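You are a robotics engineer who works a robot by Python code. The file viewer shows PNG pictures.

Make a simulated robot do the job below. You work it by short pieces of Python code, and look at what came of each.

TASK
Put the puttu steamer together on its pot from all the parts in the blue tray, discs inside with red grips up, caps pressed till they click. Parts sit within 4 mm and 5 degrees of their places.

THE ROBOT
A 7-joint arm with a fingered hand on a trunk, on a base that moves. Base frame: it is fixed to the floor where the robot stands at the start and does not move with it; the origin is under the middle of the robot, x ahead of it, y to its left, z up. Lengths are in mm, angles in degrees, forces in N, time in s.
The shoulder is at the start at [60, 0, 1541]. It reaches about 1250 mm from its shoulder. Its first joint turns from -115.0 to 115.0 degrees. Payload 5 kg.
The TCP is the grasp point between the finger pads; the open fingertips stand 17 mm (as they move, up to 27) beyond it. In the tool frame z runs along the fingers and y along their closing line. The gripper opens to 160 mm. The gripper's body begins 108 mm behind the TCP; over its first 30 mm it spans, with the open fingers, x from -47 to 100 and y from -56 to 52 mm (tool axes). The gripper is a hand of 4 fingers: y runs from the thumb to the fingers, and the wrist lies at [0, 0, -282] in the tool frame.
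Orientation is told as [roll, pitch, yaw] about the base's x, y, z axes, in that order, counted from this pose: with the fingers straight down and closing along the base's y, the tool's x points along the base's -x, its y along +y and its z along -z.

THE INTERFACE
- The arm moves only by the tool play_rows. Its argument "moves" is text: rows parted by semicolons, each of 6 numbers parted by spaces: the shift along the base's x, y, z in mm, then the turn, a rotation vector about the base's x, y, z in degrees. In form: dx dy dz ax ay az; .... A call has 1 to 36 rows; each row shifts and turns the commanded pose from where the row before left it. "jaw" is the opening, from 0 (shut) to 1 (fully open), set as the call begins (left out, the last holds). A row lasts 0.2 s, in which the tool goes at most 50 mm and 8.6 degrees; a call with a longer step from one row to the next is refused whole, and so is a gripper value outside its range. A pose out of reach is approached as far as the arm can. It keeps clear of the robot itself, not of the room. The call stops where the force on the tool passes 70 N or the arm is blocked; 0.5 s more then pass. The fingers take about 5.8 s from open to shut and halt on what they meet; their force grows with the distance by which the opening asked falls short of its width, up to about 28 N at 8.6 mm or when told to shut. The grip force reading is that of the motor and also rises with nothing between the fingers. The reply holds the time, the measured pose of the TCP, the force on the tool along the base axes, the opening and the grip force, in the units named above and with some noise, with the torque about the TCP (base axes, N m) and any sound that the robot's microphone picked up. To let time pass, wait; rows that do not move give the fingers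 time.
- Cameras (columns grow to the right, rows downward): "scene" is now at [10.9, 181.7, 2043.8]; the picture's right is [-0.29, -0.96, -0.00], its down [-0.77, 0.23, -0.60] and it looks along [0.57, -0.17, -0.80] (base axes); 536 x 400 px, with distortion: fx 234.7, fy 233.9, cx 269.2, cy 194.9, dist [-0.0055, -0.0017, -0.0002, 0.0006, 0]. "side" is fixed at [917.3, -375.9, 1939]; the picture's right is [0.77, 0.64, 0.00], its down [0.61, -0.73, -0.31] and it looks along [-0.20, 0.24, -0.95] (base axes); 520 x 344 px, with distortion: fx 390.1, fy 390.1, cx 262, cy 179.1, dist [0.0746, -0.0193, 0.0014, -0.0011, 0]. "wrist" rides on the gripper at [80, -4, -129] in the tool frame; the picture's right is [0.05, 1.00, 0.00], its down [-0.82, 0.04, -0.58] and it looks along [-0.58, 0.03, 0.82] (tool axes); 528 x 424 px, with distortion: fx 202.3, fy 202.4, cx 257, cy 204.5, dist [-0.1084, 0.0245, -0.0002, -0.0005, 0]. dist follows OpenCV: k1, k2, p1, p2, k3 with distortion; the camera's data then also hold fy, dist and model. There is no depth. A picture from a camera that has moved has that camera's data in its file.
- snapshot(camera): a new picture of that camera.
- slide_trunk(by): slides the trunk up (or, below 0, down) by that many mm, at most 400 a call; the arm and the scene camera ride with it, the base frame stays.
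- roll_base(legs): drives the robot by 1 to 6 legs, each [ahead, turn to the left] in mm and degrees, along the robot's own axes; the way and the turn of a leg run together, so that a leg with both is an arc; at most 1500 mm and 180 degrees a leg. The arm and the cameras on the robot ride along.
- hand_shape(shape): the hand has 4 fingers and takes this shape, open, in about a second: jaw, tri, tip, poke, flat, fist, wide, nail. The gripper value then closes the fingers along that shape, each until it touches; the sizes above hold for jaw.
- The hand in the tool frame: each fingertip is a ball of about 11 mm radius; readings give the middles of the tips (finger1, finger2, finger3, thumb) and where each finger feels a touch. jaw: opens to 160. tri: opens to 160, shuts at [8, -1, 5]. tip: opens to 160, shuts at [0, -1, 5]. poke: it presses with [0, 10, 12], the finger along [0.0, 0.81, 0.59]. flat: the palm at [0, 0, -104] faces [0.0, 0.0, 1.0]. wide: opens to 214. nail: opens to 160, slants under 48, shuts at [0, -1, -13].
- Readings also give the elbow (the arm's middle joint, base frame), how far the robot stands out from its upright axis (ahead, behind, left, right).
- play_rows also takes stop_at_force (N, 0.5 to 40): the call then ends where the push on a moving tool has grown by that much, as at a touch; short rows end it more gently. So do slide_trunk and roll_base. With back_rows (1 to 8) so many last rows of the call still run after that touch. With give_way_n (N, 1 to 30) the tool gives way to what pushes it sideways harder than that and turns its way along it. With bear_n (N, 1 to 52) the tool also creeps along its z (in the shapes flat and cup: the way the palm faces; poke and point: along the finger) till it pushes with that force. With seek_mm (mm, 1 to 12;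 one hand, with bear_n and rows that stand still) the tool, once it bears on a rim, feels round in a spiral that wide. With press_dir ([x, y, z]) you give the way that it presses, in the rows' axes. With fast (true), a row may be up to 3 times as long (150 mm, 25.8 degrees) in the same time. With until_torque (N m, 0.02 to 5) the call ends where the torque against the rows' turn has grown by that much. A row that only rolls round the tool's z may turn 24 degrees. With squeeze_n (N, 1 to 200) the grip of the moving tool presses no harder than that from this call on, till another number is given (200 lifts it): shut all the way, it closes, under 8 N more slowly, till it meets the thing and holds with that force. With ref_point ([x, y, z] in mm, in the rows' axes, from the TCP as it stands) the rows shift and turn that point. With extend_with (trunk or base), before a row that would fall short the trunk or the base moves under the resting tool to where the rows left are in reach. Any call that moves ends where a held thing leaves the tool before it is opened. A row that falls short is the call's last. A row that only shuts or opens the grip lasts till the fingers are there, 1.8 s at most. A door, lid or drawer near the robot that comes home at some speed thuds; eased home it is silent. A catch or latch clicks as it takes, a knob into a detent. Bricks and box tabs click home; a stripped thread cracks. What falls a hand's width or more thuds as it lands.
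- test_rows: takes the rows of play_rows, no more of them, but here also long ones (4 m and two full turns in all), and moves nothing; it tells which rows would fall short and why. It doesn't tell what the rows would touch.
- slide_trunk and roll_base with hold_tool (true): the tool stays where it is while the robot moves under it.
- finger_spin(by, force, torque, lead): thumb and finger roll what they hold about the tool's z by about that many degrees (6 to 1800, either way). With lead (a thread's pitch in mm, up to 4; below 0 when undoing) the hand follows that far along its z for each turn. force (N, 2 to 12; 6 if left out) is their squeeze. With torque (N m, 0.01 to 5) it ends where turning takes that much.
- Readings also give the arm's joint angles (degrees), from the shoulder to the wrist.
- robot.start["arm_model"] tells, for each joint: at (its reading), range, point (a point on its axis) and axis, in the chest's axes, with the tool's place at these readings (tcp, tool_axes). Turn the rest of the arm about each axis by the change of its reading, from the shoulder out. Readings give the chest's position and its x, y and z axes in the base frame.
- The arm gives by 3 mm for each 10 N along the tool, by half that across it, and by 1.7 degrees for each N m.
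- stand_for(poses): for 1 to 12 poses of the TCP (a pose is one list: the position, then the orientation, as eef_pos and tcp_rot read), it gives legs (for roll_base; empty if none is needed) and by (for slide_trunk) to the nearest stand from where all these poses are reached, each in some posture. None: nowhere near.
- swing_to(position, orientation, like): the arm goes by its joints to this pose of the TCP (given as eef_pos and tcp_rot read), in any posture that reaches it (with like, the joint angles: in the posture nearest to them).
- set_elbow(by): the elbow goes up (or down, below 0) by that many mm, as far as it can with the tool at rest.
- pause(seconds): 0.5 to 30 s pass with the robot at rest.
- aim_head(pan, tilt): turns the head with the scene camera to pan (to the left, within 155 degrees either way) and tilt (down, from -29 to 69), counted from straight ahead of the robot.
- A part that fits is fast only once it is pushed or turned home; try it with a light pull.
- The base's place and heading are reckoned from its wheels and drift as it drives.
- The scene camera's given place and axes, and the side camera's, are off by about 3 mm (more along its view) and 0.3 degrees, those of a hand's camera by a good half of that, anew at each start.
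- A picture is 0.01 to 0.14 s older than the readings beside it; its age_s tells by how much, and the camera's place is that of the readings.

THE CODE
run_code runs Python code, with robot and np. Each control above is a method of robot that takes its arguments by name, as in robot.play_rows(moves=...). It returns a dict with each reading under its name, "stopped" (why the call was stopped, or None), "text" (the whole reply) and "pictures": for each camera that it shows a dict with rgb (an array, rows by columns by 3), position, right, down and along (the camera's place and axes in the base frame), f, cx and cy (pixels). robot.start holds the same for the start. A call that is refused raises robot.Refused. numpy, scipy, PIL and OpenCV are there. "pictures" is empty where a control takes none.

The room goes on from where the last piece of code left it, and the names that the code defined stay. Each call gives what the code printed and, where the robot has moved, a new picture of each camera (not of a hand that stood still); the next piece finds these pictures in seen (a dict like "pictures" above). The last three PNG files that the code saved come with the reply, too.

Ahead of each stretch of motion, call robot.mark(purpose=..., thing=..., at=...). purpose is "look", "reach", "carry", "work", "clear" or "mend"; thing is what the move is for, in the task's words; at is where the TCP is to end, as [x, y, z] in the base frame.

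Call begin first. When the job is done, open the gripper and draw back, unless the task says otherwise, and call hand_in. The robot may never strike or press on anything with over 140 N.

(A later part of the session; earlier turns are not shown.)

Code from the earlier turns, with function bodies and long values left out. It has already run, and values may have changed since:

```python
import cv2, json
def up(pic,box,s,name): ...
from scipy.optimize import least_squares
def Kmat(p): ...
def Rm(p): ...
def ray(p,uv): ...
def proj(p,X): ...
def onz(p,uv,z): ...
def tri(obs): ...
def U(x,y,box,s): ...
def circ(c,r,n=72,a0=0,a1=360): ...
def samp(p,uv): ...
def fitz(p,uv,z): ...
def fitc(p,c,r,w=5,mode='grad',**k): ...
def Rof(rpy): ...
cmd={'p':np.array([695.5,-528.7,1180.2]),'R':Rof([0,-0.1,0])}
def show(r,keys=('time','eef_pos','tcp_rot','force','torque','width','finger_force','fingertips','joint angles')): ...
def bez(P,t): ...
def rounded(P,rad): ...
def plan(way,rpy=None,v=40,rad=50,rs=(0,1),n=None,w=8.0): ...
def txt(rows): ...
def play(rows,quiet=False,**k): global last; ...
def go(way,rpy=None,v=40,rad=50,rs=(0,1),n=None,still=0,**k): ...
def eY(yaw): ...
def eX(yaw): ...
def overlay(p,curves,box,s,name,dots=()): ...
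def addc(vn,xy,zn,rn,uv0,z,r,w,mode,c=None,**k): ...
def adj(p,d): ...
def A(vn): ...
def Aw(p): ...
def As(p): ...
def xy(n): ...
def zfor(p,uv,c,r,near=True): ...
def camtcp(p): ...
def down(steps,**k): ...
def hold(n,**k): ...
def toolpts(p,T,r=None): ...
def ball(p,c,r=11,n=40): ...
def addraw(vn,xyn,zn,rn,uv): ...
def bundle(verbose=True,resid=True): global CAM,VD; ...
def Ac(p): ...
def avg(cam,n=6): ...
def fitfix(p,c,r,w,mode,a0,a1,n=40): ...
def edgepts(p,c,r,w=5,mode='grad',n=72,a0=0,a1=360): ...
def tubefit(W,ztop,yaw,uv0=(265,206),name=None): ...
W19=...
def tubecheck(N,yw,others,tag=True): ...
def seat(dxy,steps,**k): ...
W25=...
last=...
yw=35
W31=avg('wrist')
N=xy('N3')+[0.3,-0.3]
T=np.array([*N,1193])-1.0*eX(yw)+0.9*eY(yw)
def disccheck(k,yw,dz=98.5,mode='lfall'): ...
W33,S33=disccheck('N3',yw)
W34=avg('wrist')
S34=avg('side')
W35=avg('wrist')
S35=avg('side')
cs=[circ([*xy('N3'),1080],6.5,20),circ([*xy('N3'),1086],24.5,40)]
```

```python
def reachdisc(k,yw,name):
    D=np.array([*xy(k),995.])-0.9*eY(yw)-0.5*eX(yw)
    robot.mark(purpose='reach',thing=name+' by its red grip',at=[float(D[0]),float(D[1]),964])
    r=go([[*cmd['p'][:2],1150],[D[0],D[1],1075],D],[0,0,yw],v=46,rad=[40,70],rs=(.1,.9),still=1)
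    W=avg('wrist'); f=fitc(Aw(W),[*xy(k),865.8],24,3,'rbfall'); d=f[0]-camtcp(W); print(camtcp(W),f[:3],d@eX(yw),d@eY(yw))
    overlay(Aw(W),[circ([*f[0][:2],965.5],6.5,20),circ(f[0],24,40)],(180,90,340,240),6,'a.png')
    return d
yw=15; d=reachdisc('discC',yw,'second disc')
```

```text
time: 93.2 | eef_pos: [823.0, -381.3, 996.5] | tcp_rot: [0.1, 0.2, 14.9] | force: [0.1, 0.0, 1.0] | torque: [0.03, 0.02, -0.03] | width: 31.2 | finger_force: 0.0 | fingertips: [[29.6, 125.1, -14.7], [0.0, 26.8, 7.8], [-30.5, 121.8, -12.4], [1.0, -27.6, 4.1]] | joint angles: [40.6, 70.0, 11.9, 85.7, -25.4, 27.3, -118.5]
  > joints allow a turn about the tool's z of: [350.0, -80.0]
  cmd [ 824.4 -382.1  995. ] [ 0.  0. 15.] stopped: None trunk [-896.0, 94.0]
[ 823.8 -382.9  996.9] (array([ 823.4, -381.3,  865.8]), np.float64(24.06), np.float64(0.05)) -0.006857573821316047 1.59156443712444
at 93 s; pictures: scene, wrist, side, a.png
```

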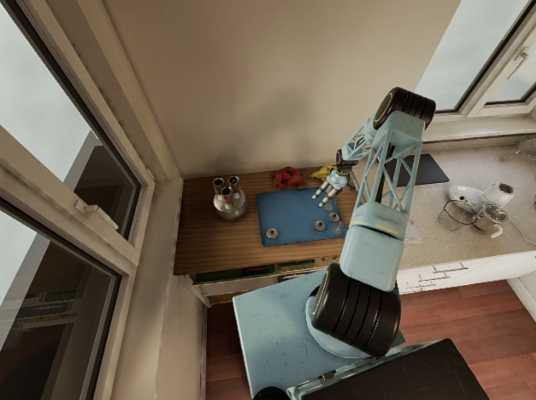

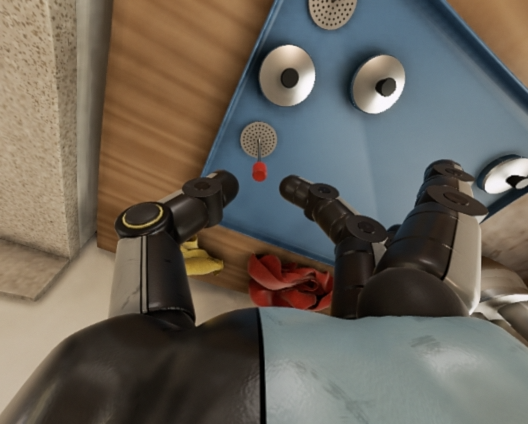

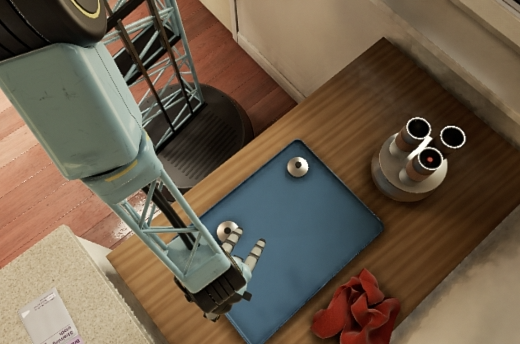

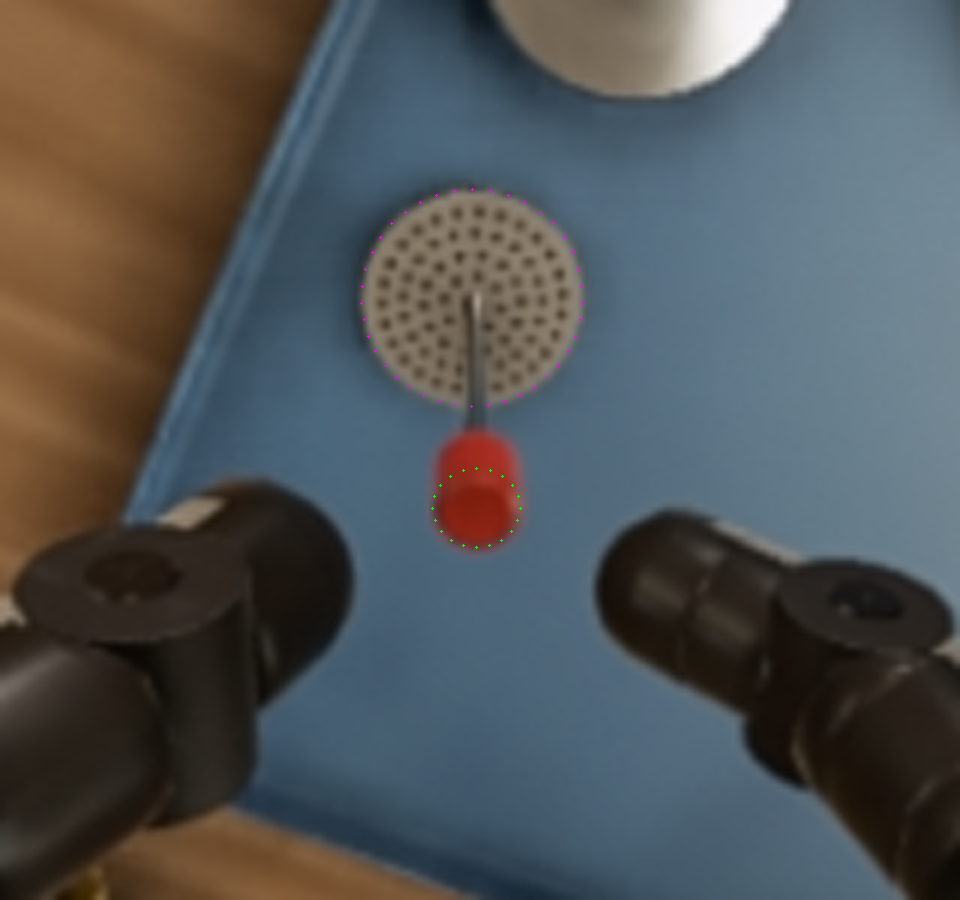

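```python
def takedisc(k,yw,d,zt=964.3):
    zc=(last['eef_pos'][2]+865.8-d[2])/2; cmd['p'][2]=zc
    r=go([cmd['p']+(d@eY(yw)-.8)*eY(yw)+(d@eX(yw)-.3)*eX(yw)+[0,0,zt-zc]],v=15,quiet=True)
    W=avg('wrist'); f=fitc(Aw(W),[*xy(k),865.8],24,3,'rbfall'); d=f[0]-camtcp(W); print(camtcp(W),f[:3],d@eX(yw),d@eY(yw))
    if np.hypot(d@eX(yw)-.6,d@eY(yw)-.8)>2 or f[2]>.3: return None
    r=hold(1,jaw=0,squeeze_n=8)
    W=avg('wrist'); f=fitc(Aw(W),[*xy(k),865.8],24,3,'rbfall'); d=f[0]-camtcp(W); print(camtcp(W),f[:3],d@eX(yw),d@eY(yw))
    up(W,(200,110,320,230),6,'c.png')
    return d if r['width']>6 and np.linalg.norm(d[:2])<4 else None
def carrydisc(k,yw,d,name):
    T=np.array([*(xy(k)+[.3,-.2]-d[:2]),1194])+0.5*eY(yw)
    robot.mark(purpose='carry',thing=name,at=[float(T[0]),float(T[1]),1107])
    go([[*cmd['p'][:2],1170],[T[0],T[1],1228],T],[0,0,yw],v=42,rad=[170,34],still=2)
d=takedisc('discC',yw,d)
if d is not None:
    carrydisc('N2',yw,d,'second disc'); W36,S36=disccheck('N2',yw)
```

```text
[ 823.2 -379.8  964.6] (array([ 824.2, -380.6,  865.8]), np.float64(24.18), np.float64(0.1)) -0.7662021588588228 -1.030538611566648
at 94 s; pictures: scene, wrist, side
```

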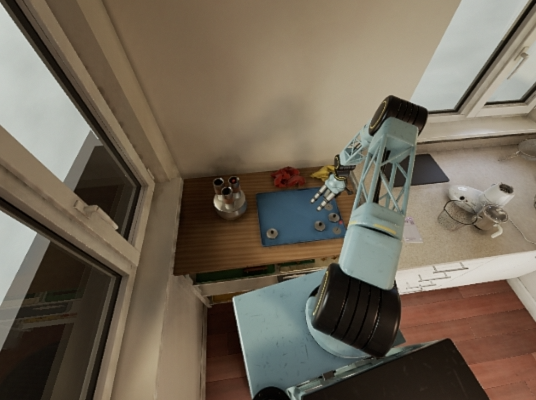

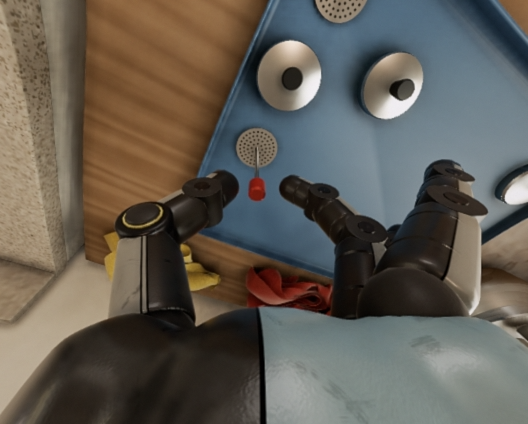

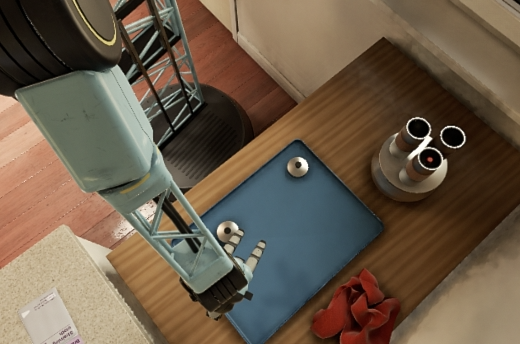

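```python
def pinchdisc(k,yw,dx,dy):
    s=(dy-.8)*eY(yw)*.9+(dx-.5)*eX(yw)*.9
    rows=[[*s,0,0,0]]+[[0]*6]*3 if np.linalg.norm(s)>.8 else [[0]*6]
    r=play(rows,jaw=0,squeeze_n=8)
    W=avg('wrist'); f=fitc(Aw(W),[*xy(k),865.8],24,3,'rbfall'); d=f[0]-camtcp(W); print(camtcp(W),f[:3],d@eX(yw),d@eY(yw))
    up(W,(200,110,320,230),6,'c.png')
    return d if 13>r['width']>6 and r['finger_force']>6 and np.linalg.norm(d[:2])<4 else None
d=pinchdisc('discC',yw,-.77,-1.03)
if d is not None:
    carrydisc('N2',yw,d,'second disc'); W36,S36=disccheck('N2',yw)
```

```text
time: 95.6 | eef_pos: [825.7, -381.5, 963.9] | tcp_rot: [0.0, 0.2, 14.9] | force: [0.4, -0.4, 0.8] | torque: [0.01, -0.01, -0.01] | width: 3.5 | finger_force: 8.1 | fingertips: [[29.6, 125.1, -14.7], [-0.3, 14.1, 8.1], [-30.4, 121.5, -11.0], [0.5, -18.3, 5.0]] | joint angles: [40.2, 73.3, 11.5, 83.2, -25.9, 26.3, -118.2]
  > mean force: [0.01, 0.04, 0.2]
  > touch: [-, [-0.6, 4.8, 7.7], -, [1.1, -7.2, 4.7]]
  > joints allow a turn about the tool's z of: [350.0, -80.0]
  cmd [ 826.  -382.6  964.3] [ 0.  0. 15.] stopped: None trunk [-896.0, 94.0]
[ 826.1 -382.1  964.9] (array([ 825.1, -383.5,  865.8]), np.float64(24.14), np.float64(0.09)) 1.4043675007276044 -1.0608693145093981
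at 96 s; pictures: scene, wrist, side, c.png
```

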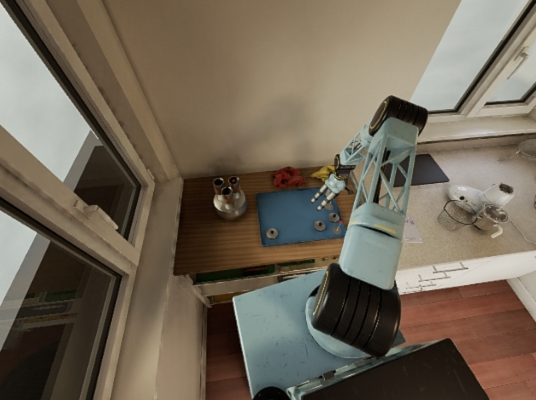

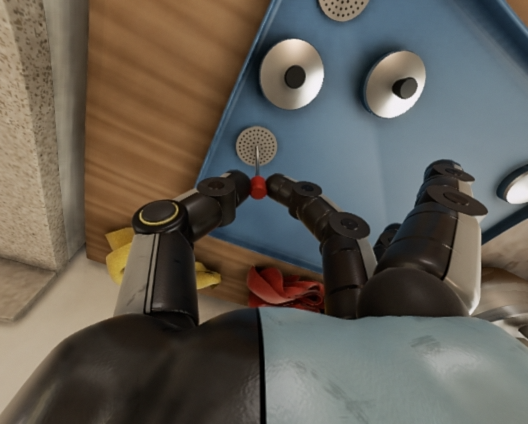

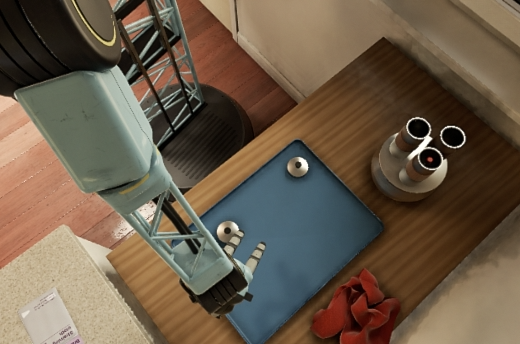

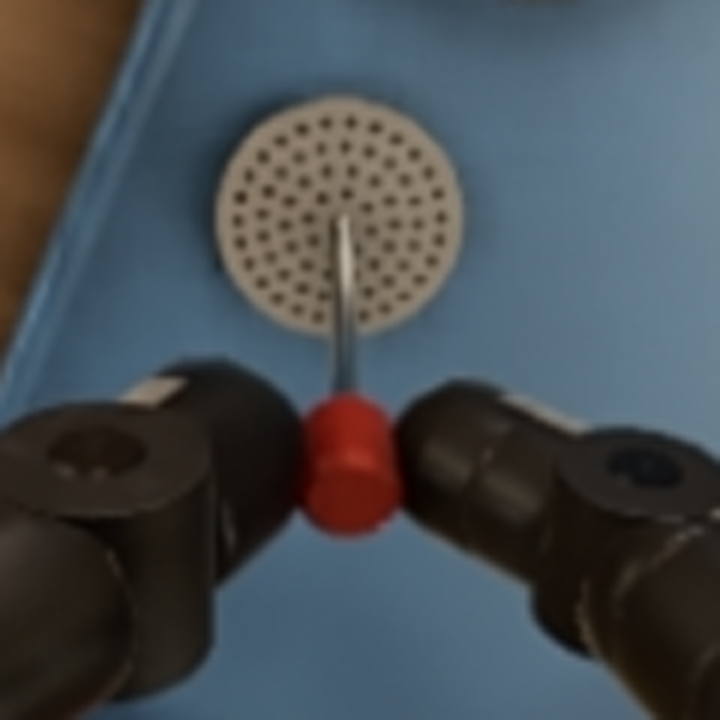

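```python
d=1.2*eX(yw)-1.06*eY(yw)
carrydisc('N2',yw,d,'second disc'); W36,S36=disccheck('N2',yw)
def holes(W,z):
    p=Aw(W); g=W['rgbf'].sum(2); c=onz(p,(256,146),z)
    def score(v):
        s=0
        for rr,sg in RINGS: s+=sg*np.median(samp(p,proj(p,circ([*v,z],rr,120))).sum(1)) if sg>0 else sg*np.mean(samp(p,proj(p,circ([*v,z],rr,120))).sum(1))
        return s
    G=cv2.resize(g[122:172,231:283],None,fx=8,fy=8,interpolation=cv2.INTER_CUBIC)
    from scipy.ndimage import gaussian_filter,minimum_filter
    L=gaussian_filter(G,4)-gaussian_filter(G,12); m=(L==minimum_filter(L,15))&(L<-4); ys,xs=np.nonzero(m)
    X=np.array([onz(p,U(x,y,(231,122),8),z)[:2] for x,y in zip(xs,ys)]); best=None
    for dx in np.arange(-4,4.1,.5):
        for dy in np.arange(-4,4.1,.5):
            rr=np.linalg.norm(X-c[:2]-[dx,dy],axis=1); s=sum(np.exp(-(rr-q)**2/.4).sum() for q in RH)
            if best is None or s>best[0]: best=(s,c[:2]+[dx,dy])
    rr=np.linalg.norm(X-best[1],axis=1); Y=X[np.min(abs(rr[:,None]-RH),1)<.9]
    s=least_squares(lambda v:np.min(abs(np.linalg.norm(Y-v,axis=1)[:,None]-RH),1),best[1])
    return s.x,len(Y),np.sort(np.linalg.norm(X-s.x,axis=1))
RH=np.array([20.,15.2,10.4])
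h=holes(W31,865.8);print(h)
print(holes(W33,1094.3)[:2], holes(W36,camtcp(W36)[2]-99)[:2])
```

```text
time: 100.6 | eef_pos: [1013.8, 220.2, 1194.5] | tcp_rot: [0.0, 0.3, 14.9] | force: [0.0, 0.3, -0.4] | torque: [0.0, 0.01, 0.02] | width: 8.4 | finger_force: 7.8 | fingertips: [[30.1, 94.1, 3.6], [-0.2, 12.4, 5.6], [-30.4, 94.3, 4.9], [-0.5, -17.4, 4.6]] | joint angles: [-6.9, 61.0, 15.1, 72.1, -17.4, 49.4, -79.0]
  > mean force: [0.17, -0.41, -0.49]
  > touch: [-, [-0.7, 5.8, 6.5], -, [1.2, -7.9, 3.9]]
  > joints allow a turn about the tool's z of: [290.0, -110.0]
  cmd [1012.9  219.7 1194. ] [ 0.  0. 15.] stopped: None trunk [-896.0, 94.0]
camtcp [1013.9  219.  1193.8] disc [1013.9  215.6 1095.3] 24.82 0.22 tool 0.8873468811375194 -3.2275532386925305 N [1011.8  218.1]
N1 [ 1.6 -0.9] 24.27 0.1
N3 [ 0.4 -0.6] 24.15 0.19
(array([953.5, -11.8]), 60, array([ 0.3,  5.9,  6.1,  6.1,  6.2,  6.2,  6.2,  6.3,  6.3, 10.5, 10.6, 10.6, 10.6, 10.6, 10.6, 10.7, 10.7, 10.7, 10.7, 10.7, 10.8, 10.8, 11.8,
       15. , 15.1, 15.1, 15.1, 15.1, 15.1, 15.1, 15.1, 15.1, 15.1, 15.1, 15.1, 15.2, 15.2, 15.2, 15.2, 15.2, 15.2, 15.2, 15.2, 19.6, 19.6, 19.6,
       19.6, 19.6, 19.6, 19.6, 19.6, 19.6, 19.7, 19.7, 19.7, 19.7, 19.7, 19.7, 19.7, 19.7, 19.7, 19.7, 19.7, 19.7, 19.7, 19.7, 19.8, 19.8, 19.8,
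       19.8, 24.9, 24.9, 24.9, 25. , 25. , 25.1, 25.1, 25.1, 25.1, 25.1, 25.1, 25.2, 25.2, 25.2, 25.2, 25.2, 25.2, 25.2, 25.2, 25.2, 25.3, 25.3,
       25.3, 25.3, 25.4, 25.4, 25.4, 25.5, 25.5, 25.6, 31.4, 36. ]))
(array([1001.1,  138.1]), 59) (array([1014.4,  215.6]), 60)
at 101 s; pictures: scene, wrist, side, a.png, b.png
```

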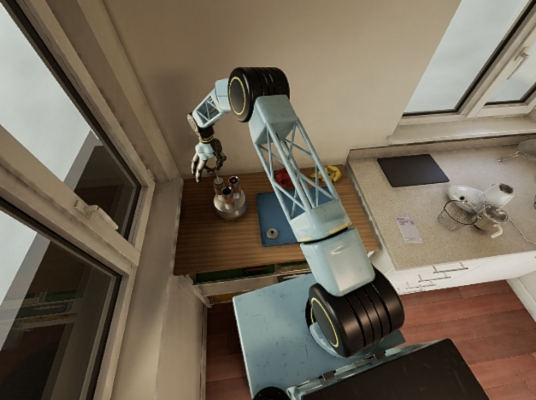

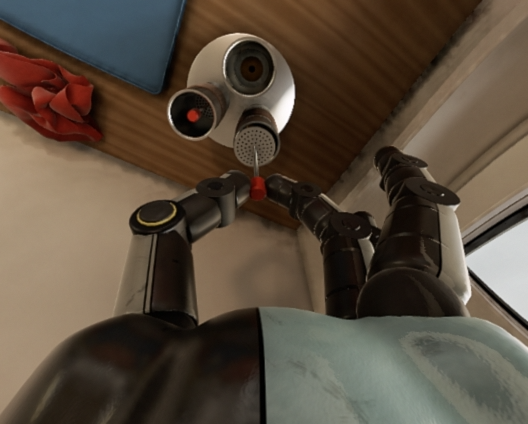

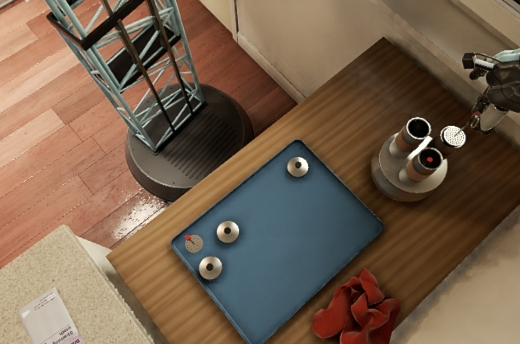

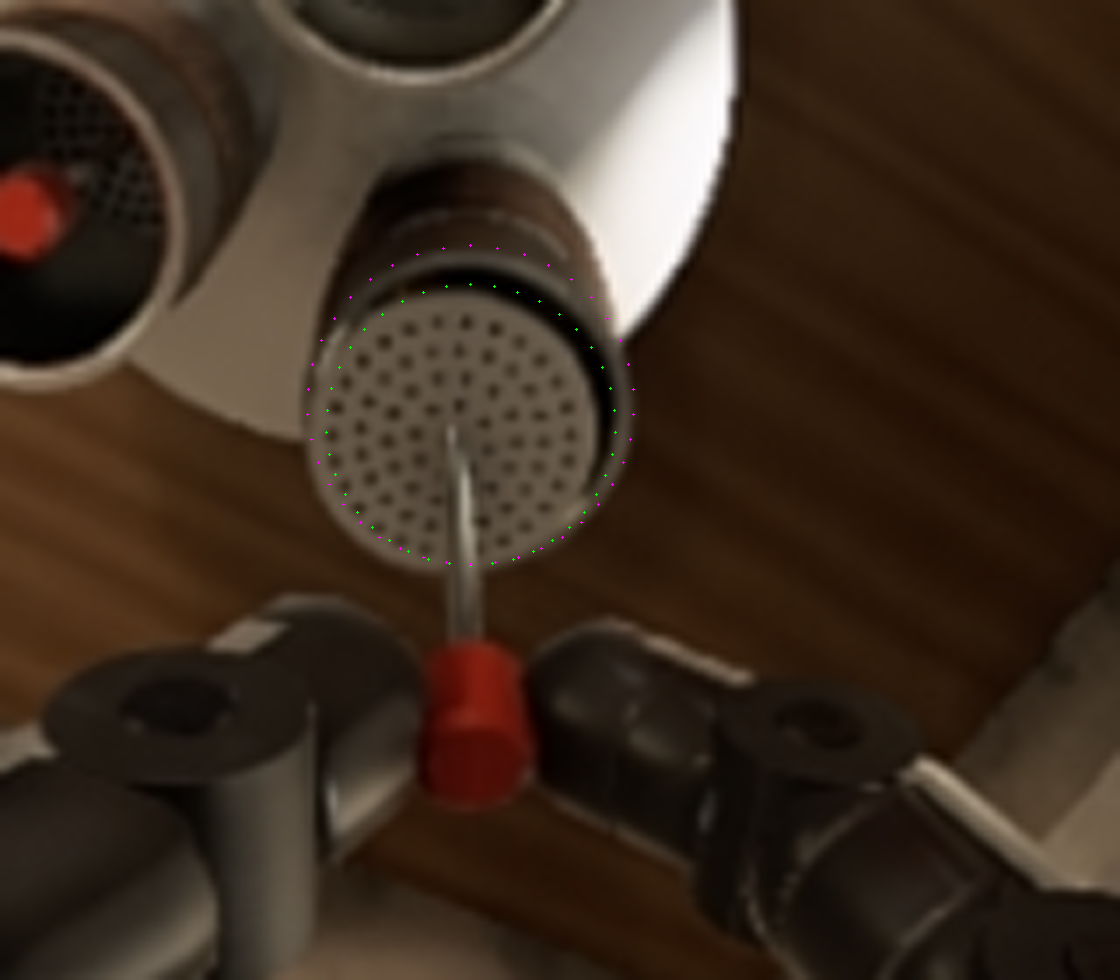

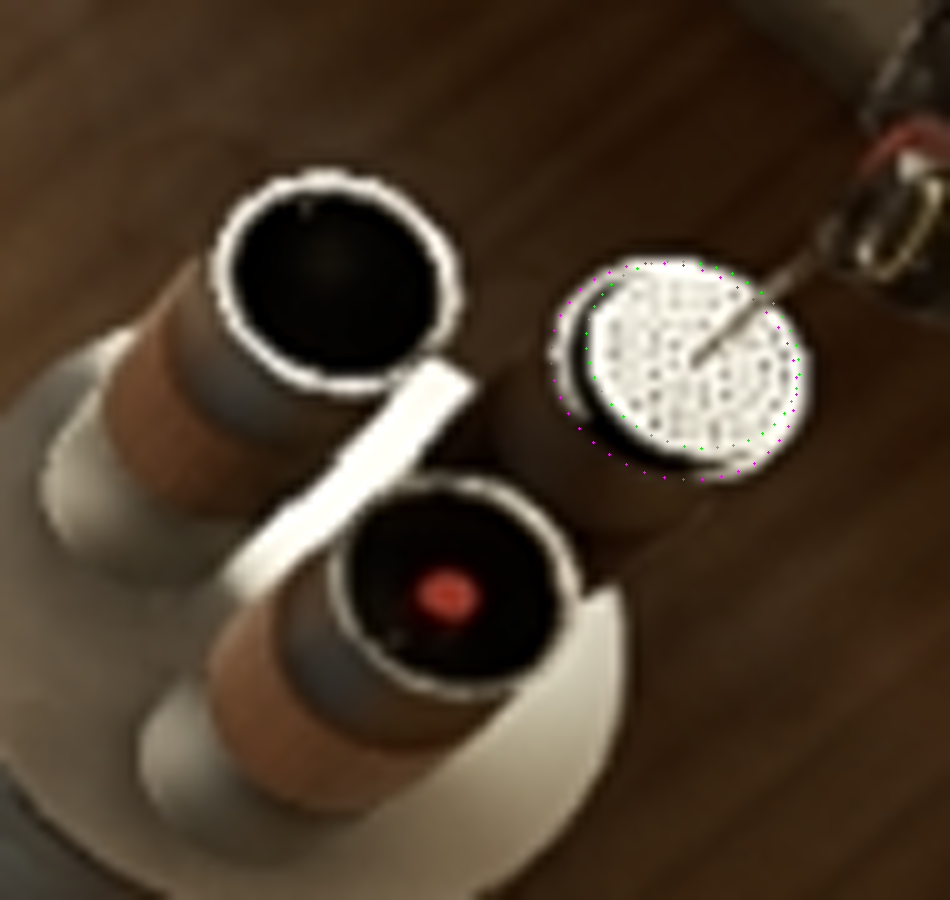

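```python
RH=np.array([19.7,15.15,10.65,6.15])
print(fitfix(Aw(W36),[*xy('N2'),1086.5],24.2,2,'lrise',100,200)[:2])
r=seat([-1.7,1.9],[2.5,2.5,2,2,2,3,4]+[5]*12+[4,3,2],stop_at_force=2.5)
W37=avg('wrist');print(camtcp(W37))
up(W37,(170,80,440,270),4,'a.png')
```

```text
(array([1012.1,  218. , 1086.5]), 0.13241816905359016)
time: 105.6 | eef_pos: [1009.9, 223.5, 1105.7] | tcp_rot: [0.1, 0.3, 14.9] | force: [0.1, 0.3, -0.6] | torque: [0.04, -0.04, 0.0] | width: 8.4 | finger_force: 8.2 | fingertips: [[30.1, 94.1, 3.6], [-0.2, 12.4, 5.6], [-30.4, 94.3, 4.9], [-0.5, -17.4, 4.6]] | joint angles: [-7.8, 68.1, 14.0, 69.7, -18.6, 44.6, -78.3]
  > touch: [-, [-1.7, 5.4, 5.4], -, [0.6, -7.8, 4.4]]
  > joints allow a turn about the tool's z of: [290.0, -110.0]
  cmd [1011.2  221.6 1107. ] [ 0.  0. 15.] stopped: None trunk [-896.0, 94.0]
[1010.9  222.3 1104.2]
at 106 s; pictures: scene, wrist, side, a.png
```

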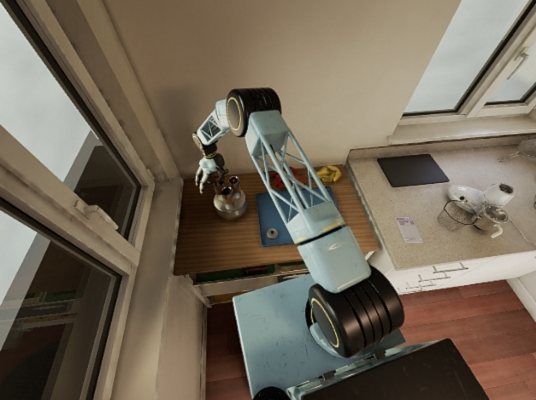

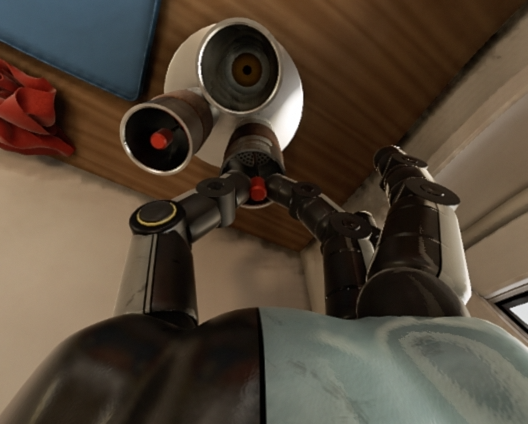

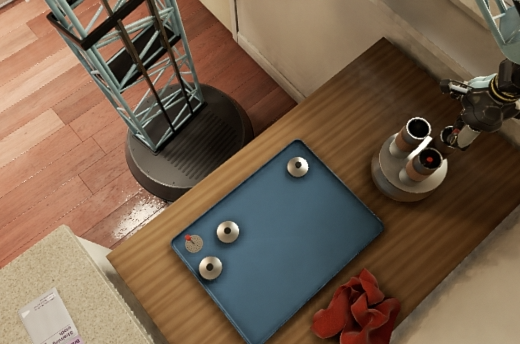

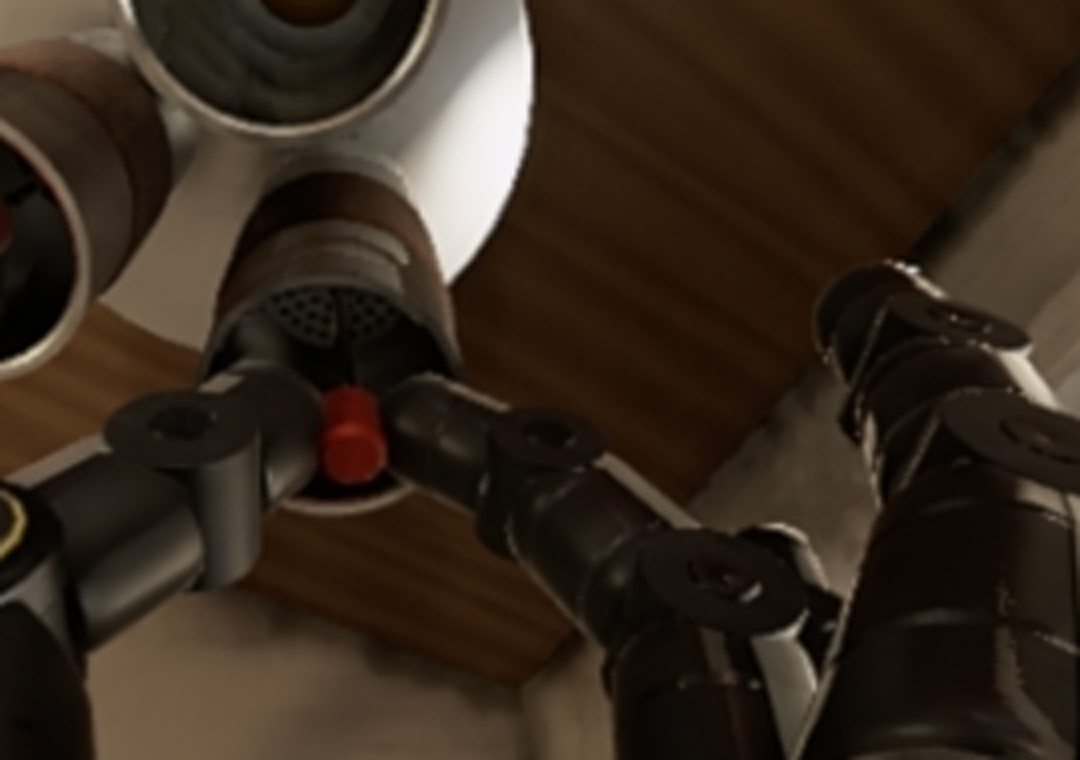

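```python
def dropdisc(k,name):
    robot.mark(purpose='clear',thing=name,at=[float(cmd['p'][0]),float(cmd['p'][1]),1130])
    r=play([[0,0,1,0,0,0],[0,0,1,0,0,0],[0]*6,[0]*6],jaw=32/160)
    W=avg('wrist')
    overlay(Aw(W),[circ([*xy(k),1082.5],6.5,20),circ([*xy(k),1086.5],24.5,40)],(200,110,320,230),6,'c.png')
    return r['width']>20
if dropdisc('N2','second disc'):
    yw=10; d=reachdisc('discB',yw,'third disc')
    S38=avg('side'); overlay(As(S38),[circ([*xy(k),1082.5],6.5,20) for k in ['N2','N3']],(385,100,480,190),9,'b.png')
```

```text
time: 107.6 | eef_pos: [1010.5, 222.0, 1108.5] | tcp_rot: [0.0, 0.2, 14.9] | force: [-0.6, -0.8, -0.8] | torque: [0.02, 0.01, -0.02] | width: 33.4 | finger_force: 0.0 | fingertips: [[30.0, 124.1, -14.1], [0.0, 27.3, 5.6], [-29.5, 124.4, -14.8], [-1.0, -30.3, 4.4]] | joint angles: [-7.8, 67.9, 14.0, 69.8, -18.6, 44.7, -78.3]
  > mean force: [0.38, 0.25, 0.44]
  > joints allow a turn about the tool's z of: [290.0, -110.0]
  cmd [1011.2  221.6 1109. ] [ 0.  0. 15.] stopped: None trunk [-896.0, 94.0]
time: 111.9 | eef_pos: [665.5, -356.2, 993.3] | tcp_rot: [0.2, 0.0, 9.8] | force: [0.3, -0.6, 0.0] | torque: [0.0, -0.01, -0.04] | width: 32.6 | finger_force: 0.1 | fingertips: [[30.0, 124.1, -14.1], [0.0, 27.3, 5.6], [-29.5, 124.4, -14.8], [-0.1, -29.0, 4.5]] | joint angles: [44.3, 63.6, 6.4, 108.6, -35.0, 9.9, -106.7]
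  > joints allow a turn about the tool's z of: [360.0, -100.0]
  cmd [ 665.2 -357.1  995. ] [ 0.  0. 10.] stopped: None trunk [-896.0, 94.0]
[ 666.2 -356.4  994.1] (array([ 665.5, -355.5,  865.8]), np.float64(24.1), np.float64(0.1)) 0.5139612139898988 1.002634835782168
at 112 s; pictures: scene, wrist, side, c.png, a.png, b.png
```

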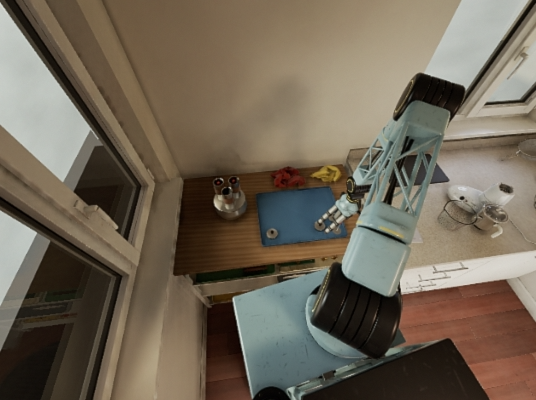

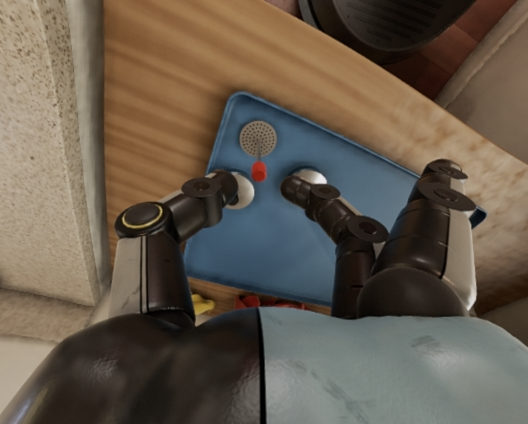

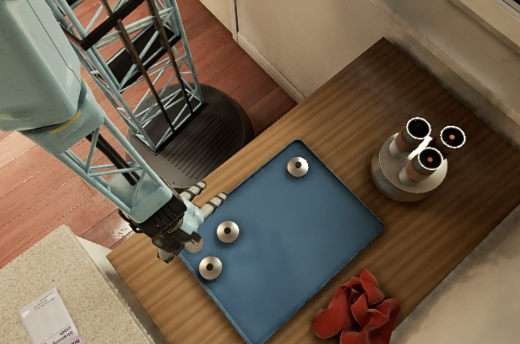

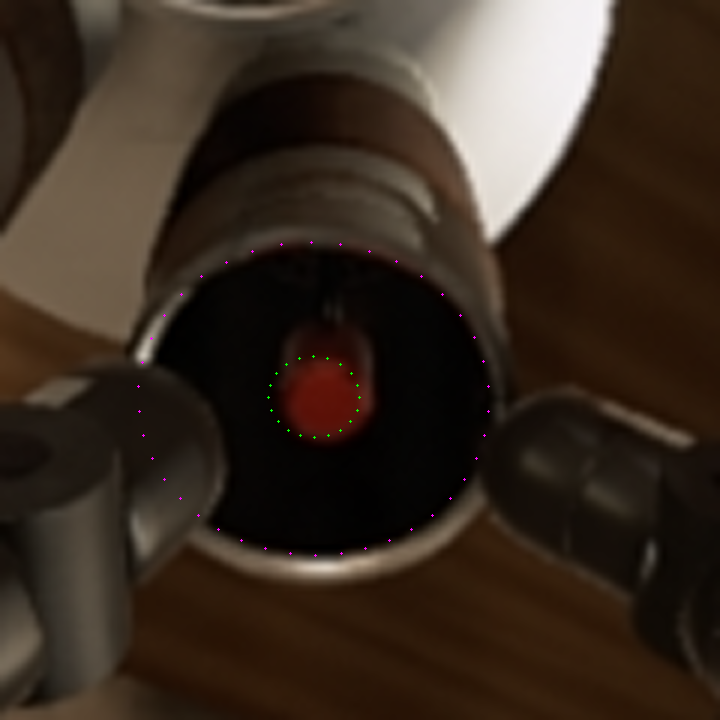

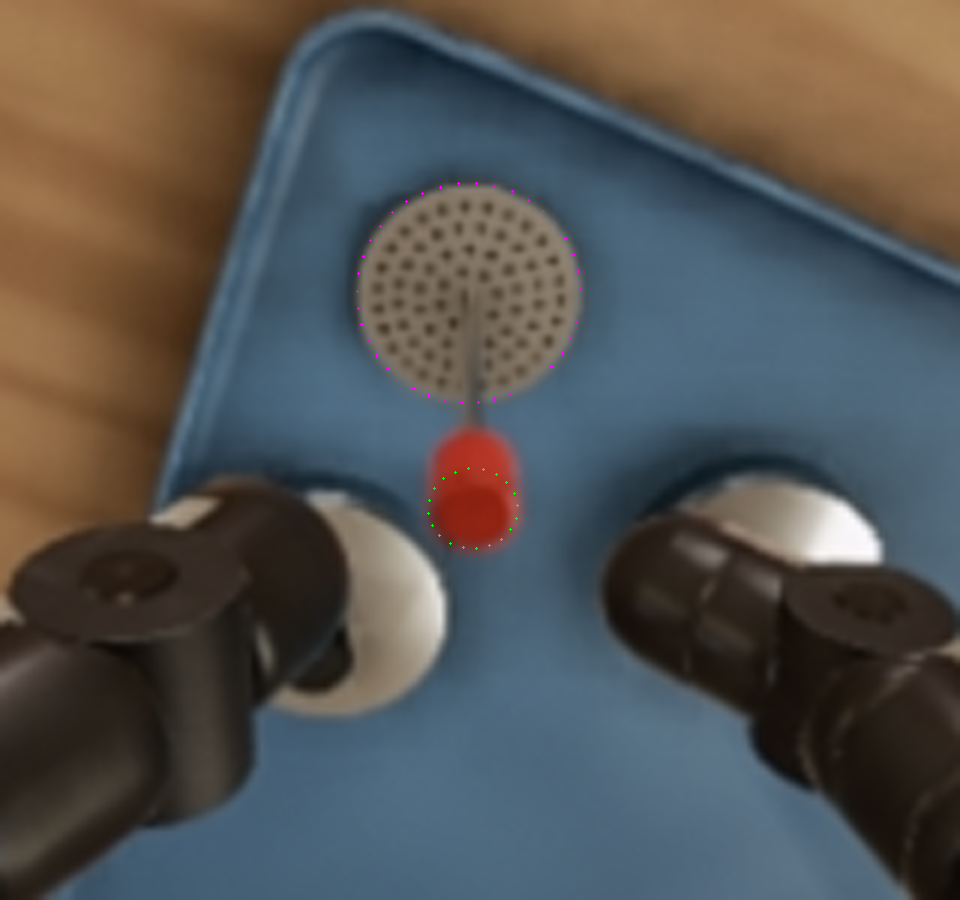

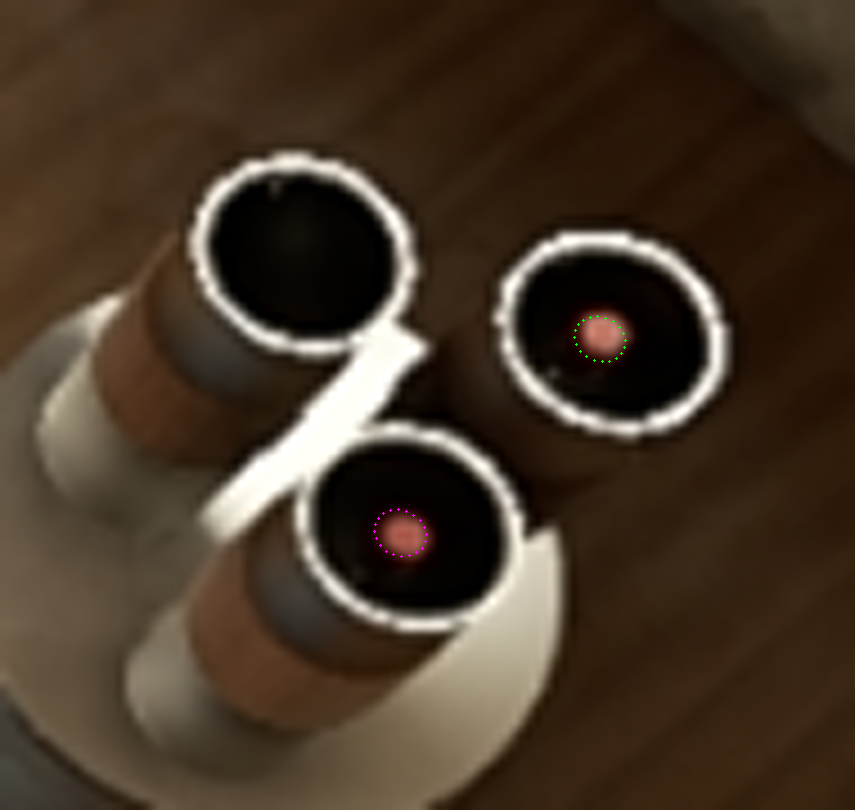

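```python
cmd['p'][2]=994.2
r=go([cmd['p']*[1,1,0]+[0,0,964.3]],v=15,quiet=True)
W=avg('wrist'); f=fitc(Aw(W),[*xy('discB'),865.8],24,3,'rbfall'); d=f[0]-camtcp(W); print(camtcp(W),f[:3],d@eX(yw),d@eY(yw))
if np.linalg.norm(d[:2])<4 and f[2]<.3:
    d=pinchdisc('discB',yw,d@eX(yw),d@eY(yw))
    if d is not None:
        carrydisc('N1',yw,d,'third disc'); W39,S39=disccheck('N1',yw)
        print(holes(W39,camtcp(W39)[2]-98.7)[:2],fitfix(Aw(W39),[*xy('N1'),1086.5],24.2,2,'lrise',130,240)[:2])
```

```text
[ 666.1 -357.   964.5] (array([ 664.9, -355.5,  865.8]), np.float64(24.14), np.float64(0.1)) 0.8751771131556035 1.6855436840929159
time: 115.0 | eef_pos: [664.7, -355.5, 963.3] | tcp_rot: [0.2, 0.0, 9.8] | force: [0.0, -0.9, -0.6] | torque: [0.02, -0.02, 0.02] | width: 9.0 | finger_force: 8.2 | fingertips: [[29.7, 105.7, -0.1], [-1.0, 13.9, 6.3], [-29.7, 100.8, 1.6], [-0.2, -17.4, 4.1]] | joint angles: [43.3, 66.9, 5.3, 106.7, -35.3, 8.2, -106.0]
  > mean force: [0.06, 0.25, -0.09]
  > touch: [-, [-0.8, 5.7, 5.5], -, [0.6, -5.9, 4.4]]
  > joints allow a turn about the tool's z of: [360.0, -100.0]
  cmd [ 664.7 -356.3  964.3] [ 0.  0. 10.] stopped: None trunk [-896.0, 94.0]
[ 665.8 -356.5  963. ] (array([ 664.9, -357.9,  865.8]), np.float64(24.06), np.float64(0.09)) 1.1567090576031454 -1.2531715456464134
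time: 120.0 | eef_pos: [939.7, 189.7, 1192.9] | tcp_rot: [0.2, 0.0, 9.8] | force: [-1.2, -1.0, -1.0] | torque: [0.0, -0.01, -0.01] | width: 9.0 | finger_force: 8.1 | fingertips: [[30.1, 95.5, 4.7], [-1.0, 13.9, 6.3], [-29.3, 94.0, 4.3], [-0.2, -17.4, 4.1]] | joint angles: [-4.2, 53.9, 15.3, 88.9, -19.1, 39.8, -71.5]
  > mean force: [0.18, -0.19, -0.22]
  > touch: [-, [-0.2, 5.5, 6.4], -, [-0.4, -6.4, 3.8]]
  > joints allow a turn about the tool's z of: [300.0, -130.0]
  cmd [ 939.   188.6 1194. ] [ 0.  0. 10.] stopped: None trunk [-896.0, 94.0]
camtcp [ 939.1  188.9 1192.7] disc [ 939.2  186.6 1094.2] 25.35 0.45 tool 0.23739774764911747 -2.311502413255881 N [937.8 186.9]
N2 [-1.5  0.5] 24.73 0.54
N3 [0.6 0.4] 23.61 0.37
(array([939.3, 187.6]), 67) (array([ 938.2,  188.1, 1086.5]), 0.13220827025034687)
at 120 s; pictures: scene, wrist, side, c.png, a.png, b.png
```

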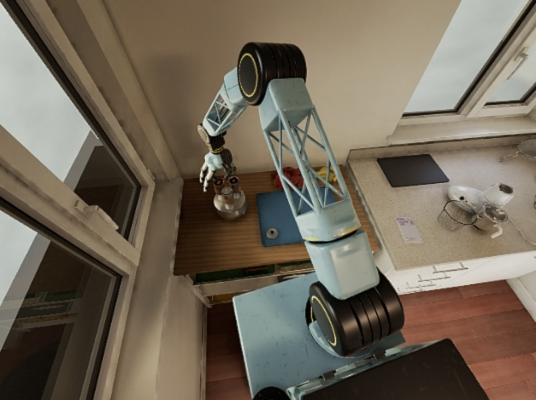

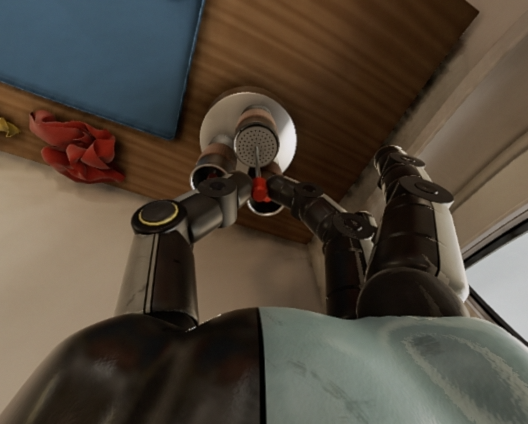

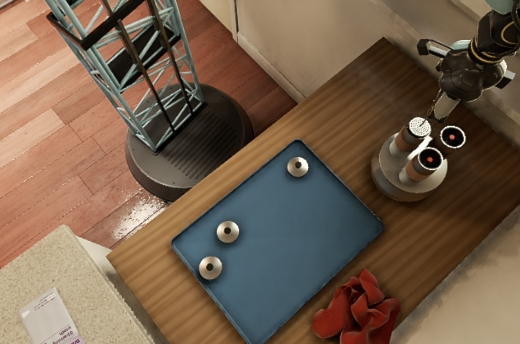

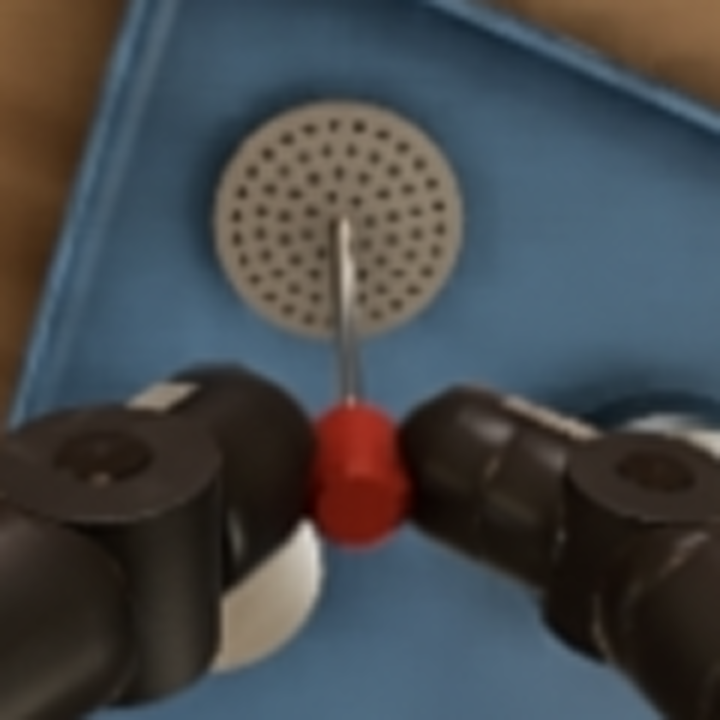

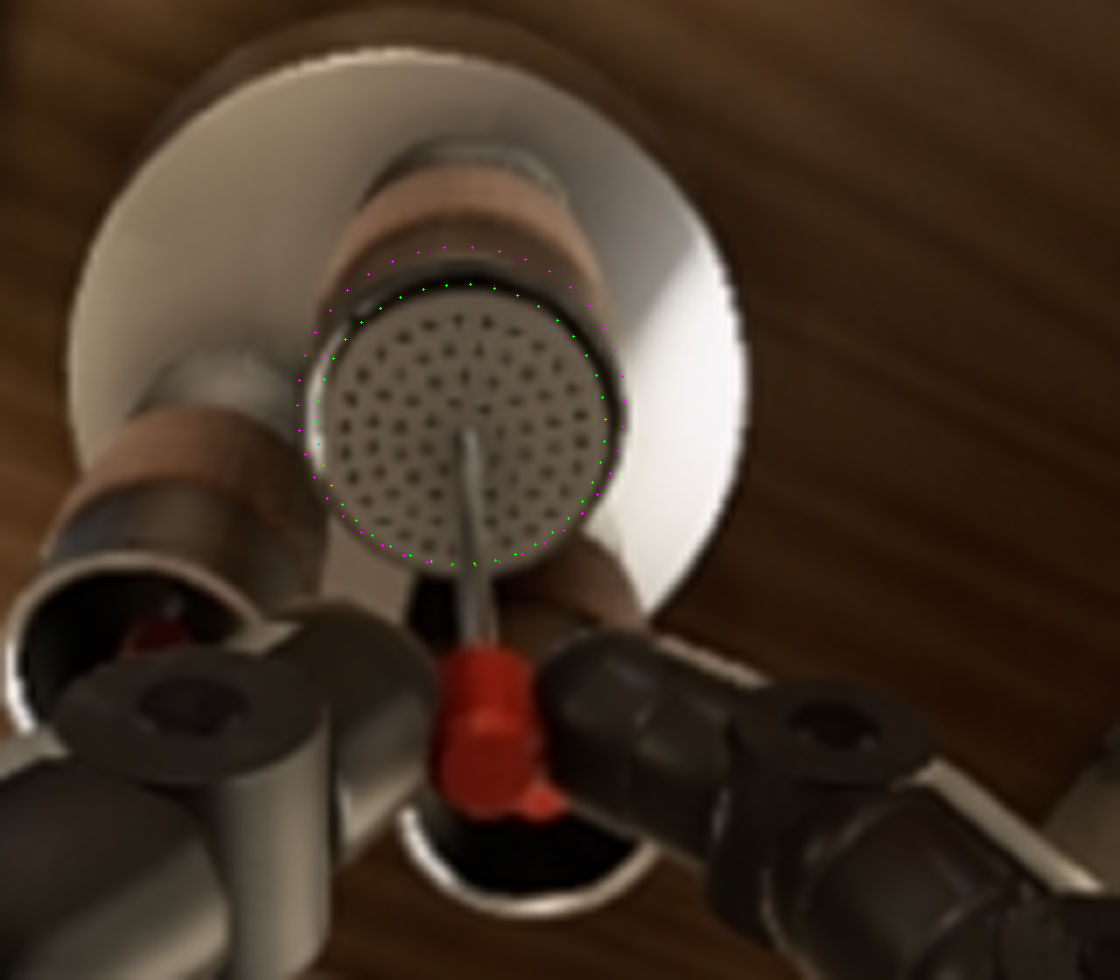

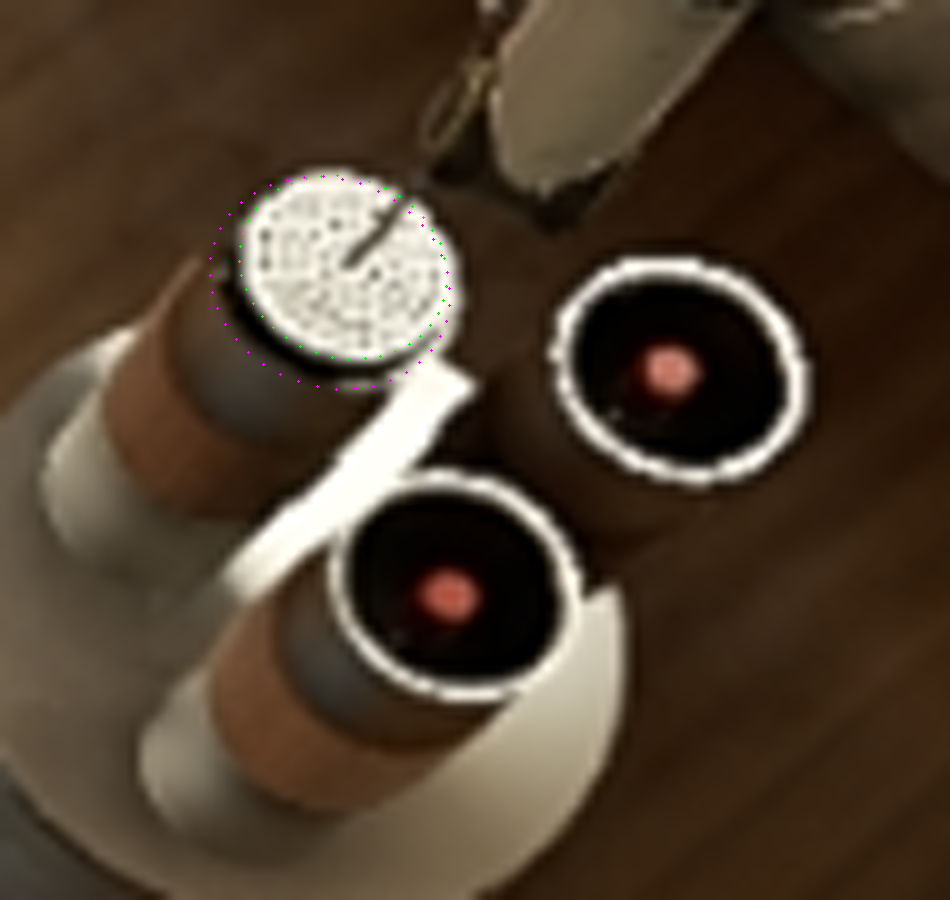

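```python
r=seat([-.3,.1],[2.5,2.5,2,2,2,3,4]+[5]*12+[4,3,1.5],stop_at_force=2.5)
W40=avg('wrist');S40=avg('side');print(camtcp(W40))
up(W40,(170,80,440,270),4,'a.png')
for k in ['capA','capB','capC']: print(k,fitc(As(S40),[*xy(k),896],9,3,'rise')[:3],fitc(As(S40),[*xy(k),875],30,4,'fall')[:3])
up(W25,(10,90,180,180),7,'b.png');up(W19,(420,0,528,100),9,'c.png')
```

```text
time: 124.9 | eef_pos: [940.7, 190.6, 1108.3] | tcp_rot: [0.2, 0.0, 9.8] | force: [0.4, 0.3, -0.2] | torque: [0.02, 0.02, -0.01] | width: 9.0 | finger_force: 8.0 | fingertips: [[30.1, 95.5, 4.7], [-1.0, 13.9, 6.3], [-29.3, 94.0, 4.3], [-0.2, -17.4, 4.1]] | joint angles: [-5.5, 61.4, 13.5, 86.3, -20.7, 34.8, -70.4]
  > touch: [-, [-0.2, 5.7, 5.8], -, [-0.3, -6.2, 3.8]]
  > joints allow a turn about the tool's z of: [300.0, -130.0]
  cmd [ 938.7  188.7 1107.5] [ 0.  0. 10.] stopped: None trunk [-896.0, 94.0]
[ 939.9  188.4 1106.9]
capA (array([745.4,  -2. , 896. ]), np.float64(9.17), np.float64(0.29)) (array([744.8,  -0.4, 875. ]), np.float64(30.4), np.float64(0.27))
capB (array([ 716.1, -273.9,  896. ]), np.float64(9.18), np.float64(0.19)) (array([ 715.3, -273.4,  875. ]), np.float64(30.3), np.float64(0.14))
capC (array([ 744.1, -374.9,  896. ]), np.float64(9.21), np.float64(0.2)) (array([ 743.4, -374.7,  875. ]), np.float64(30.3), np.float64(0.2))
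at 125 s; pictures: scene, wrist, side, a.png, b.png, c.png
```

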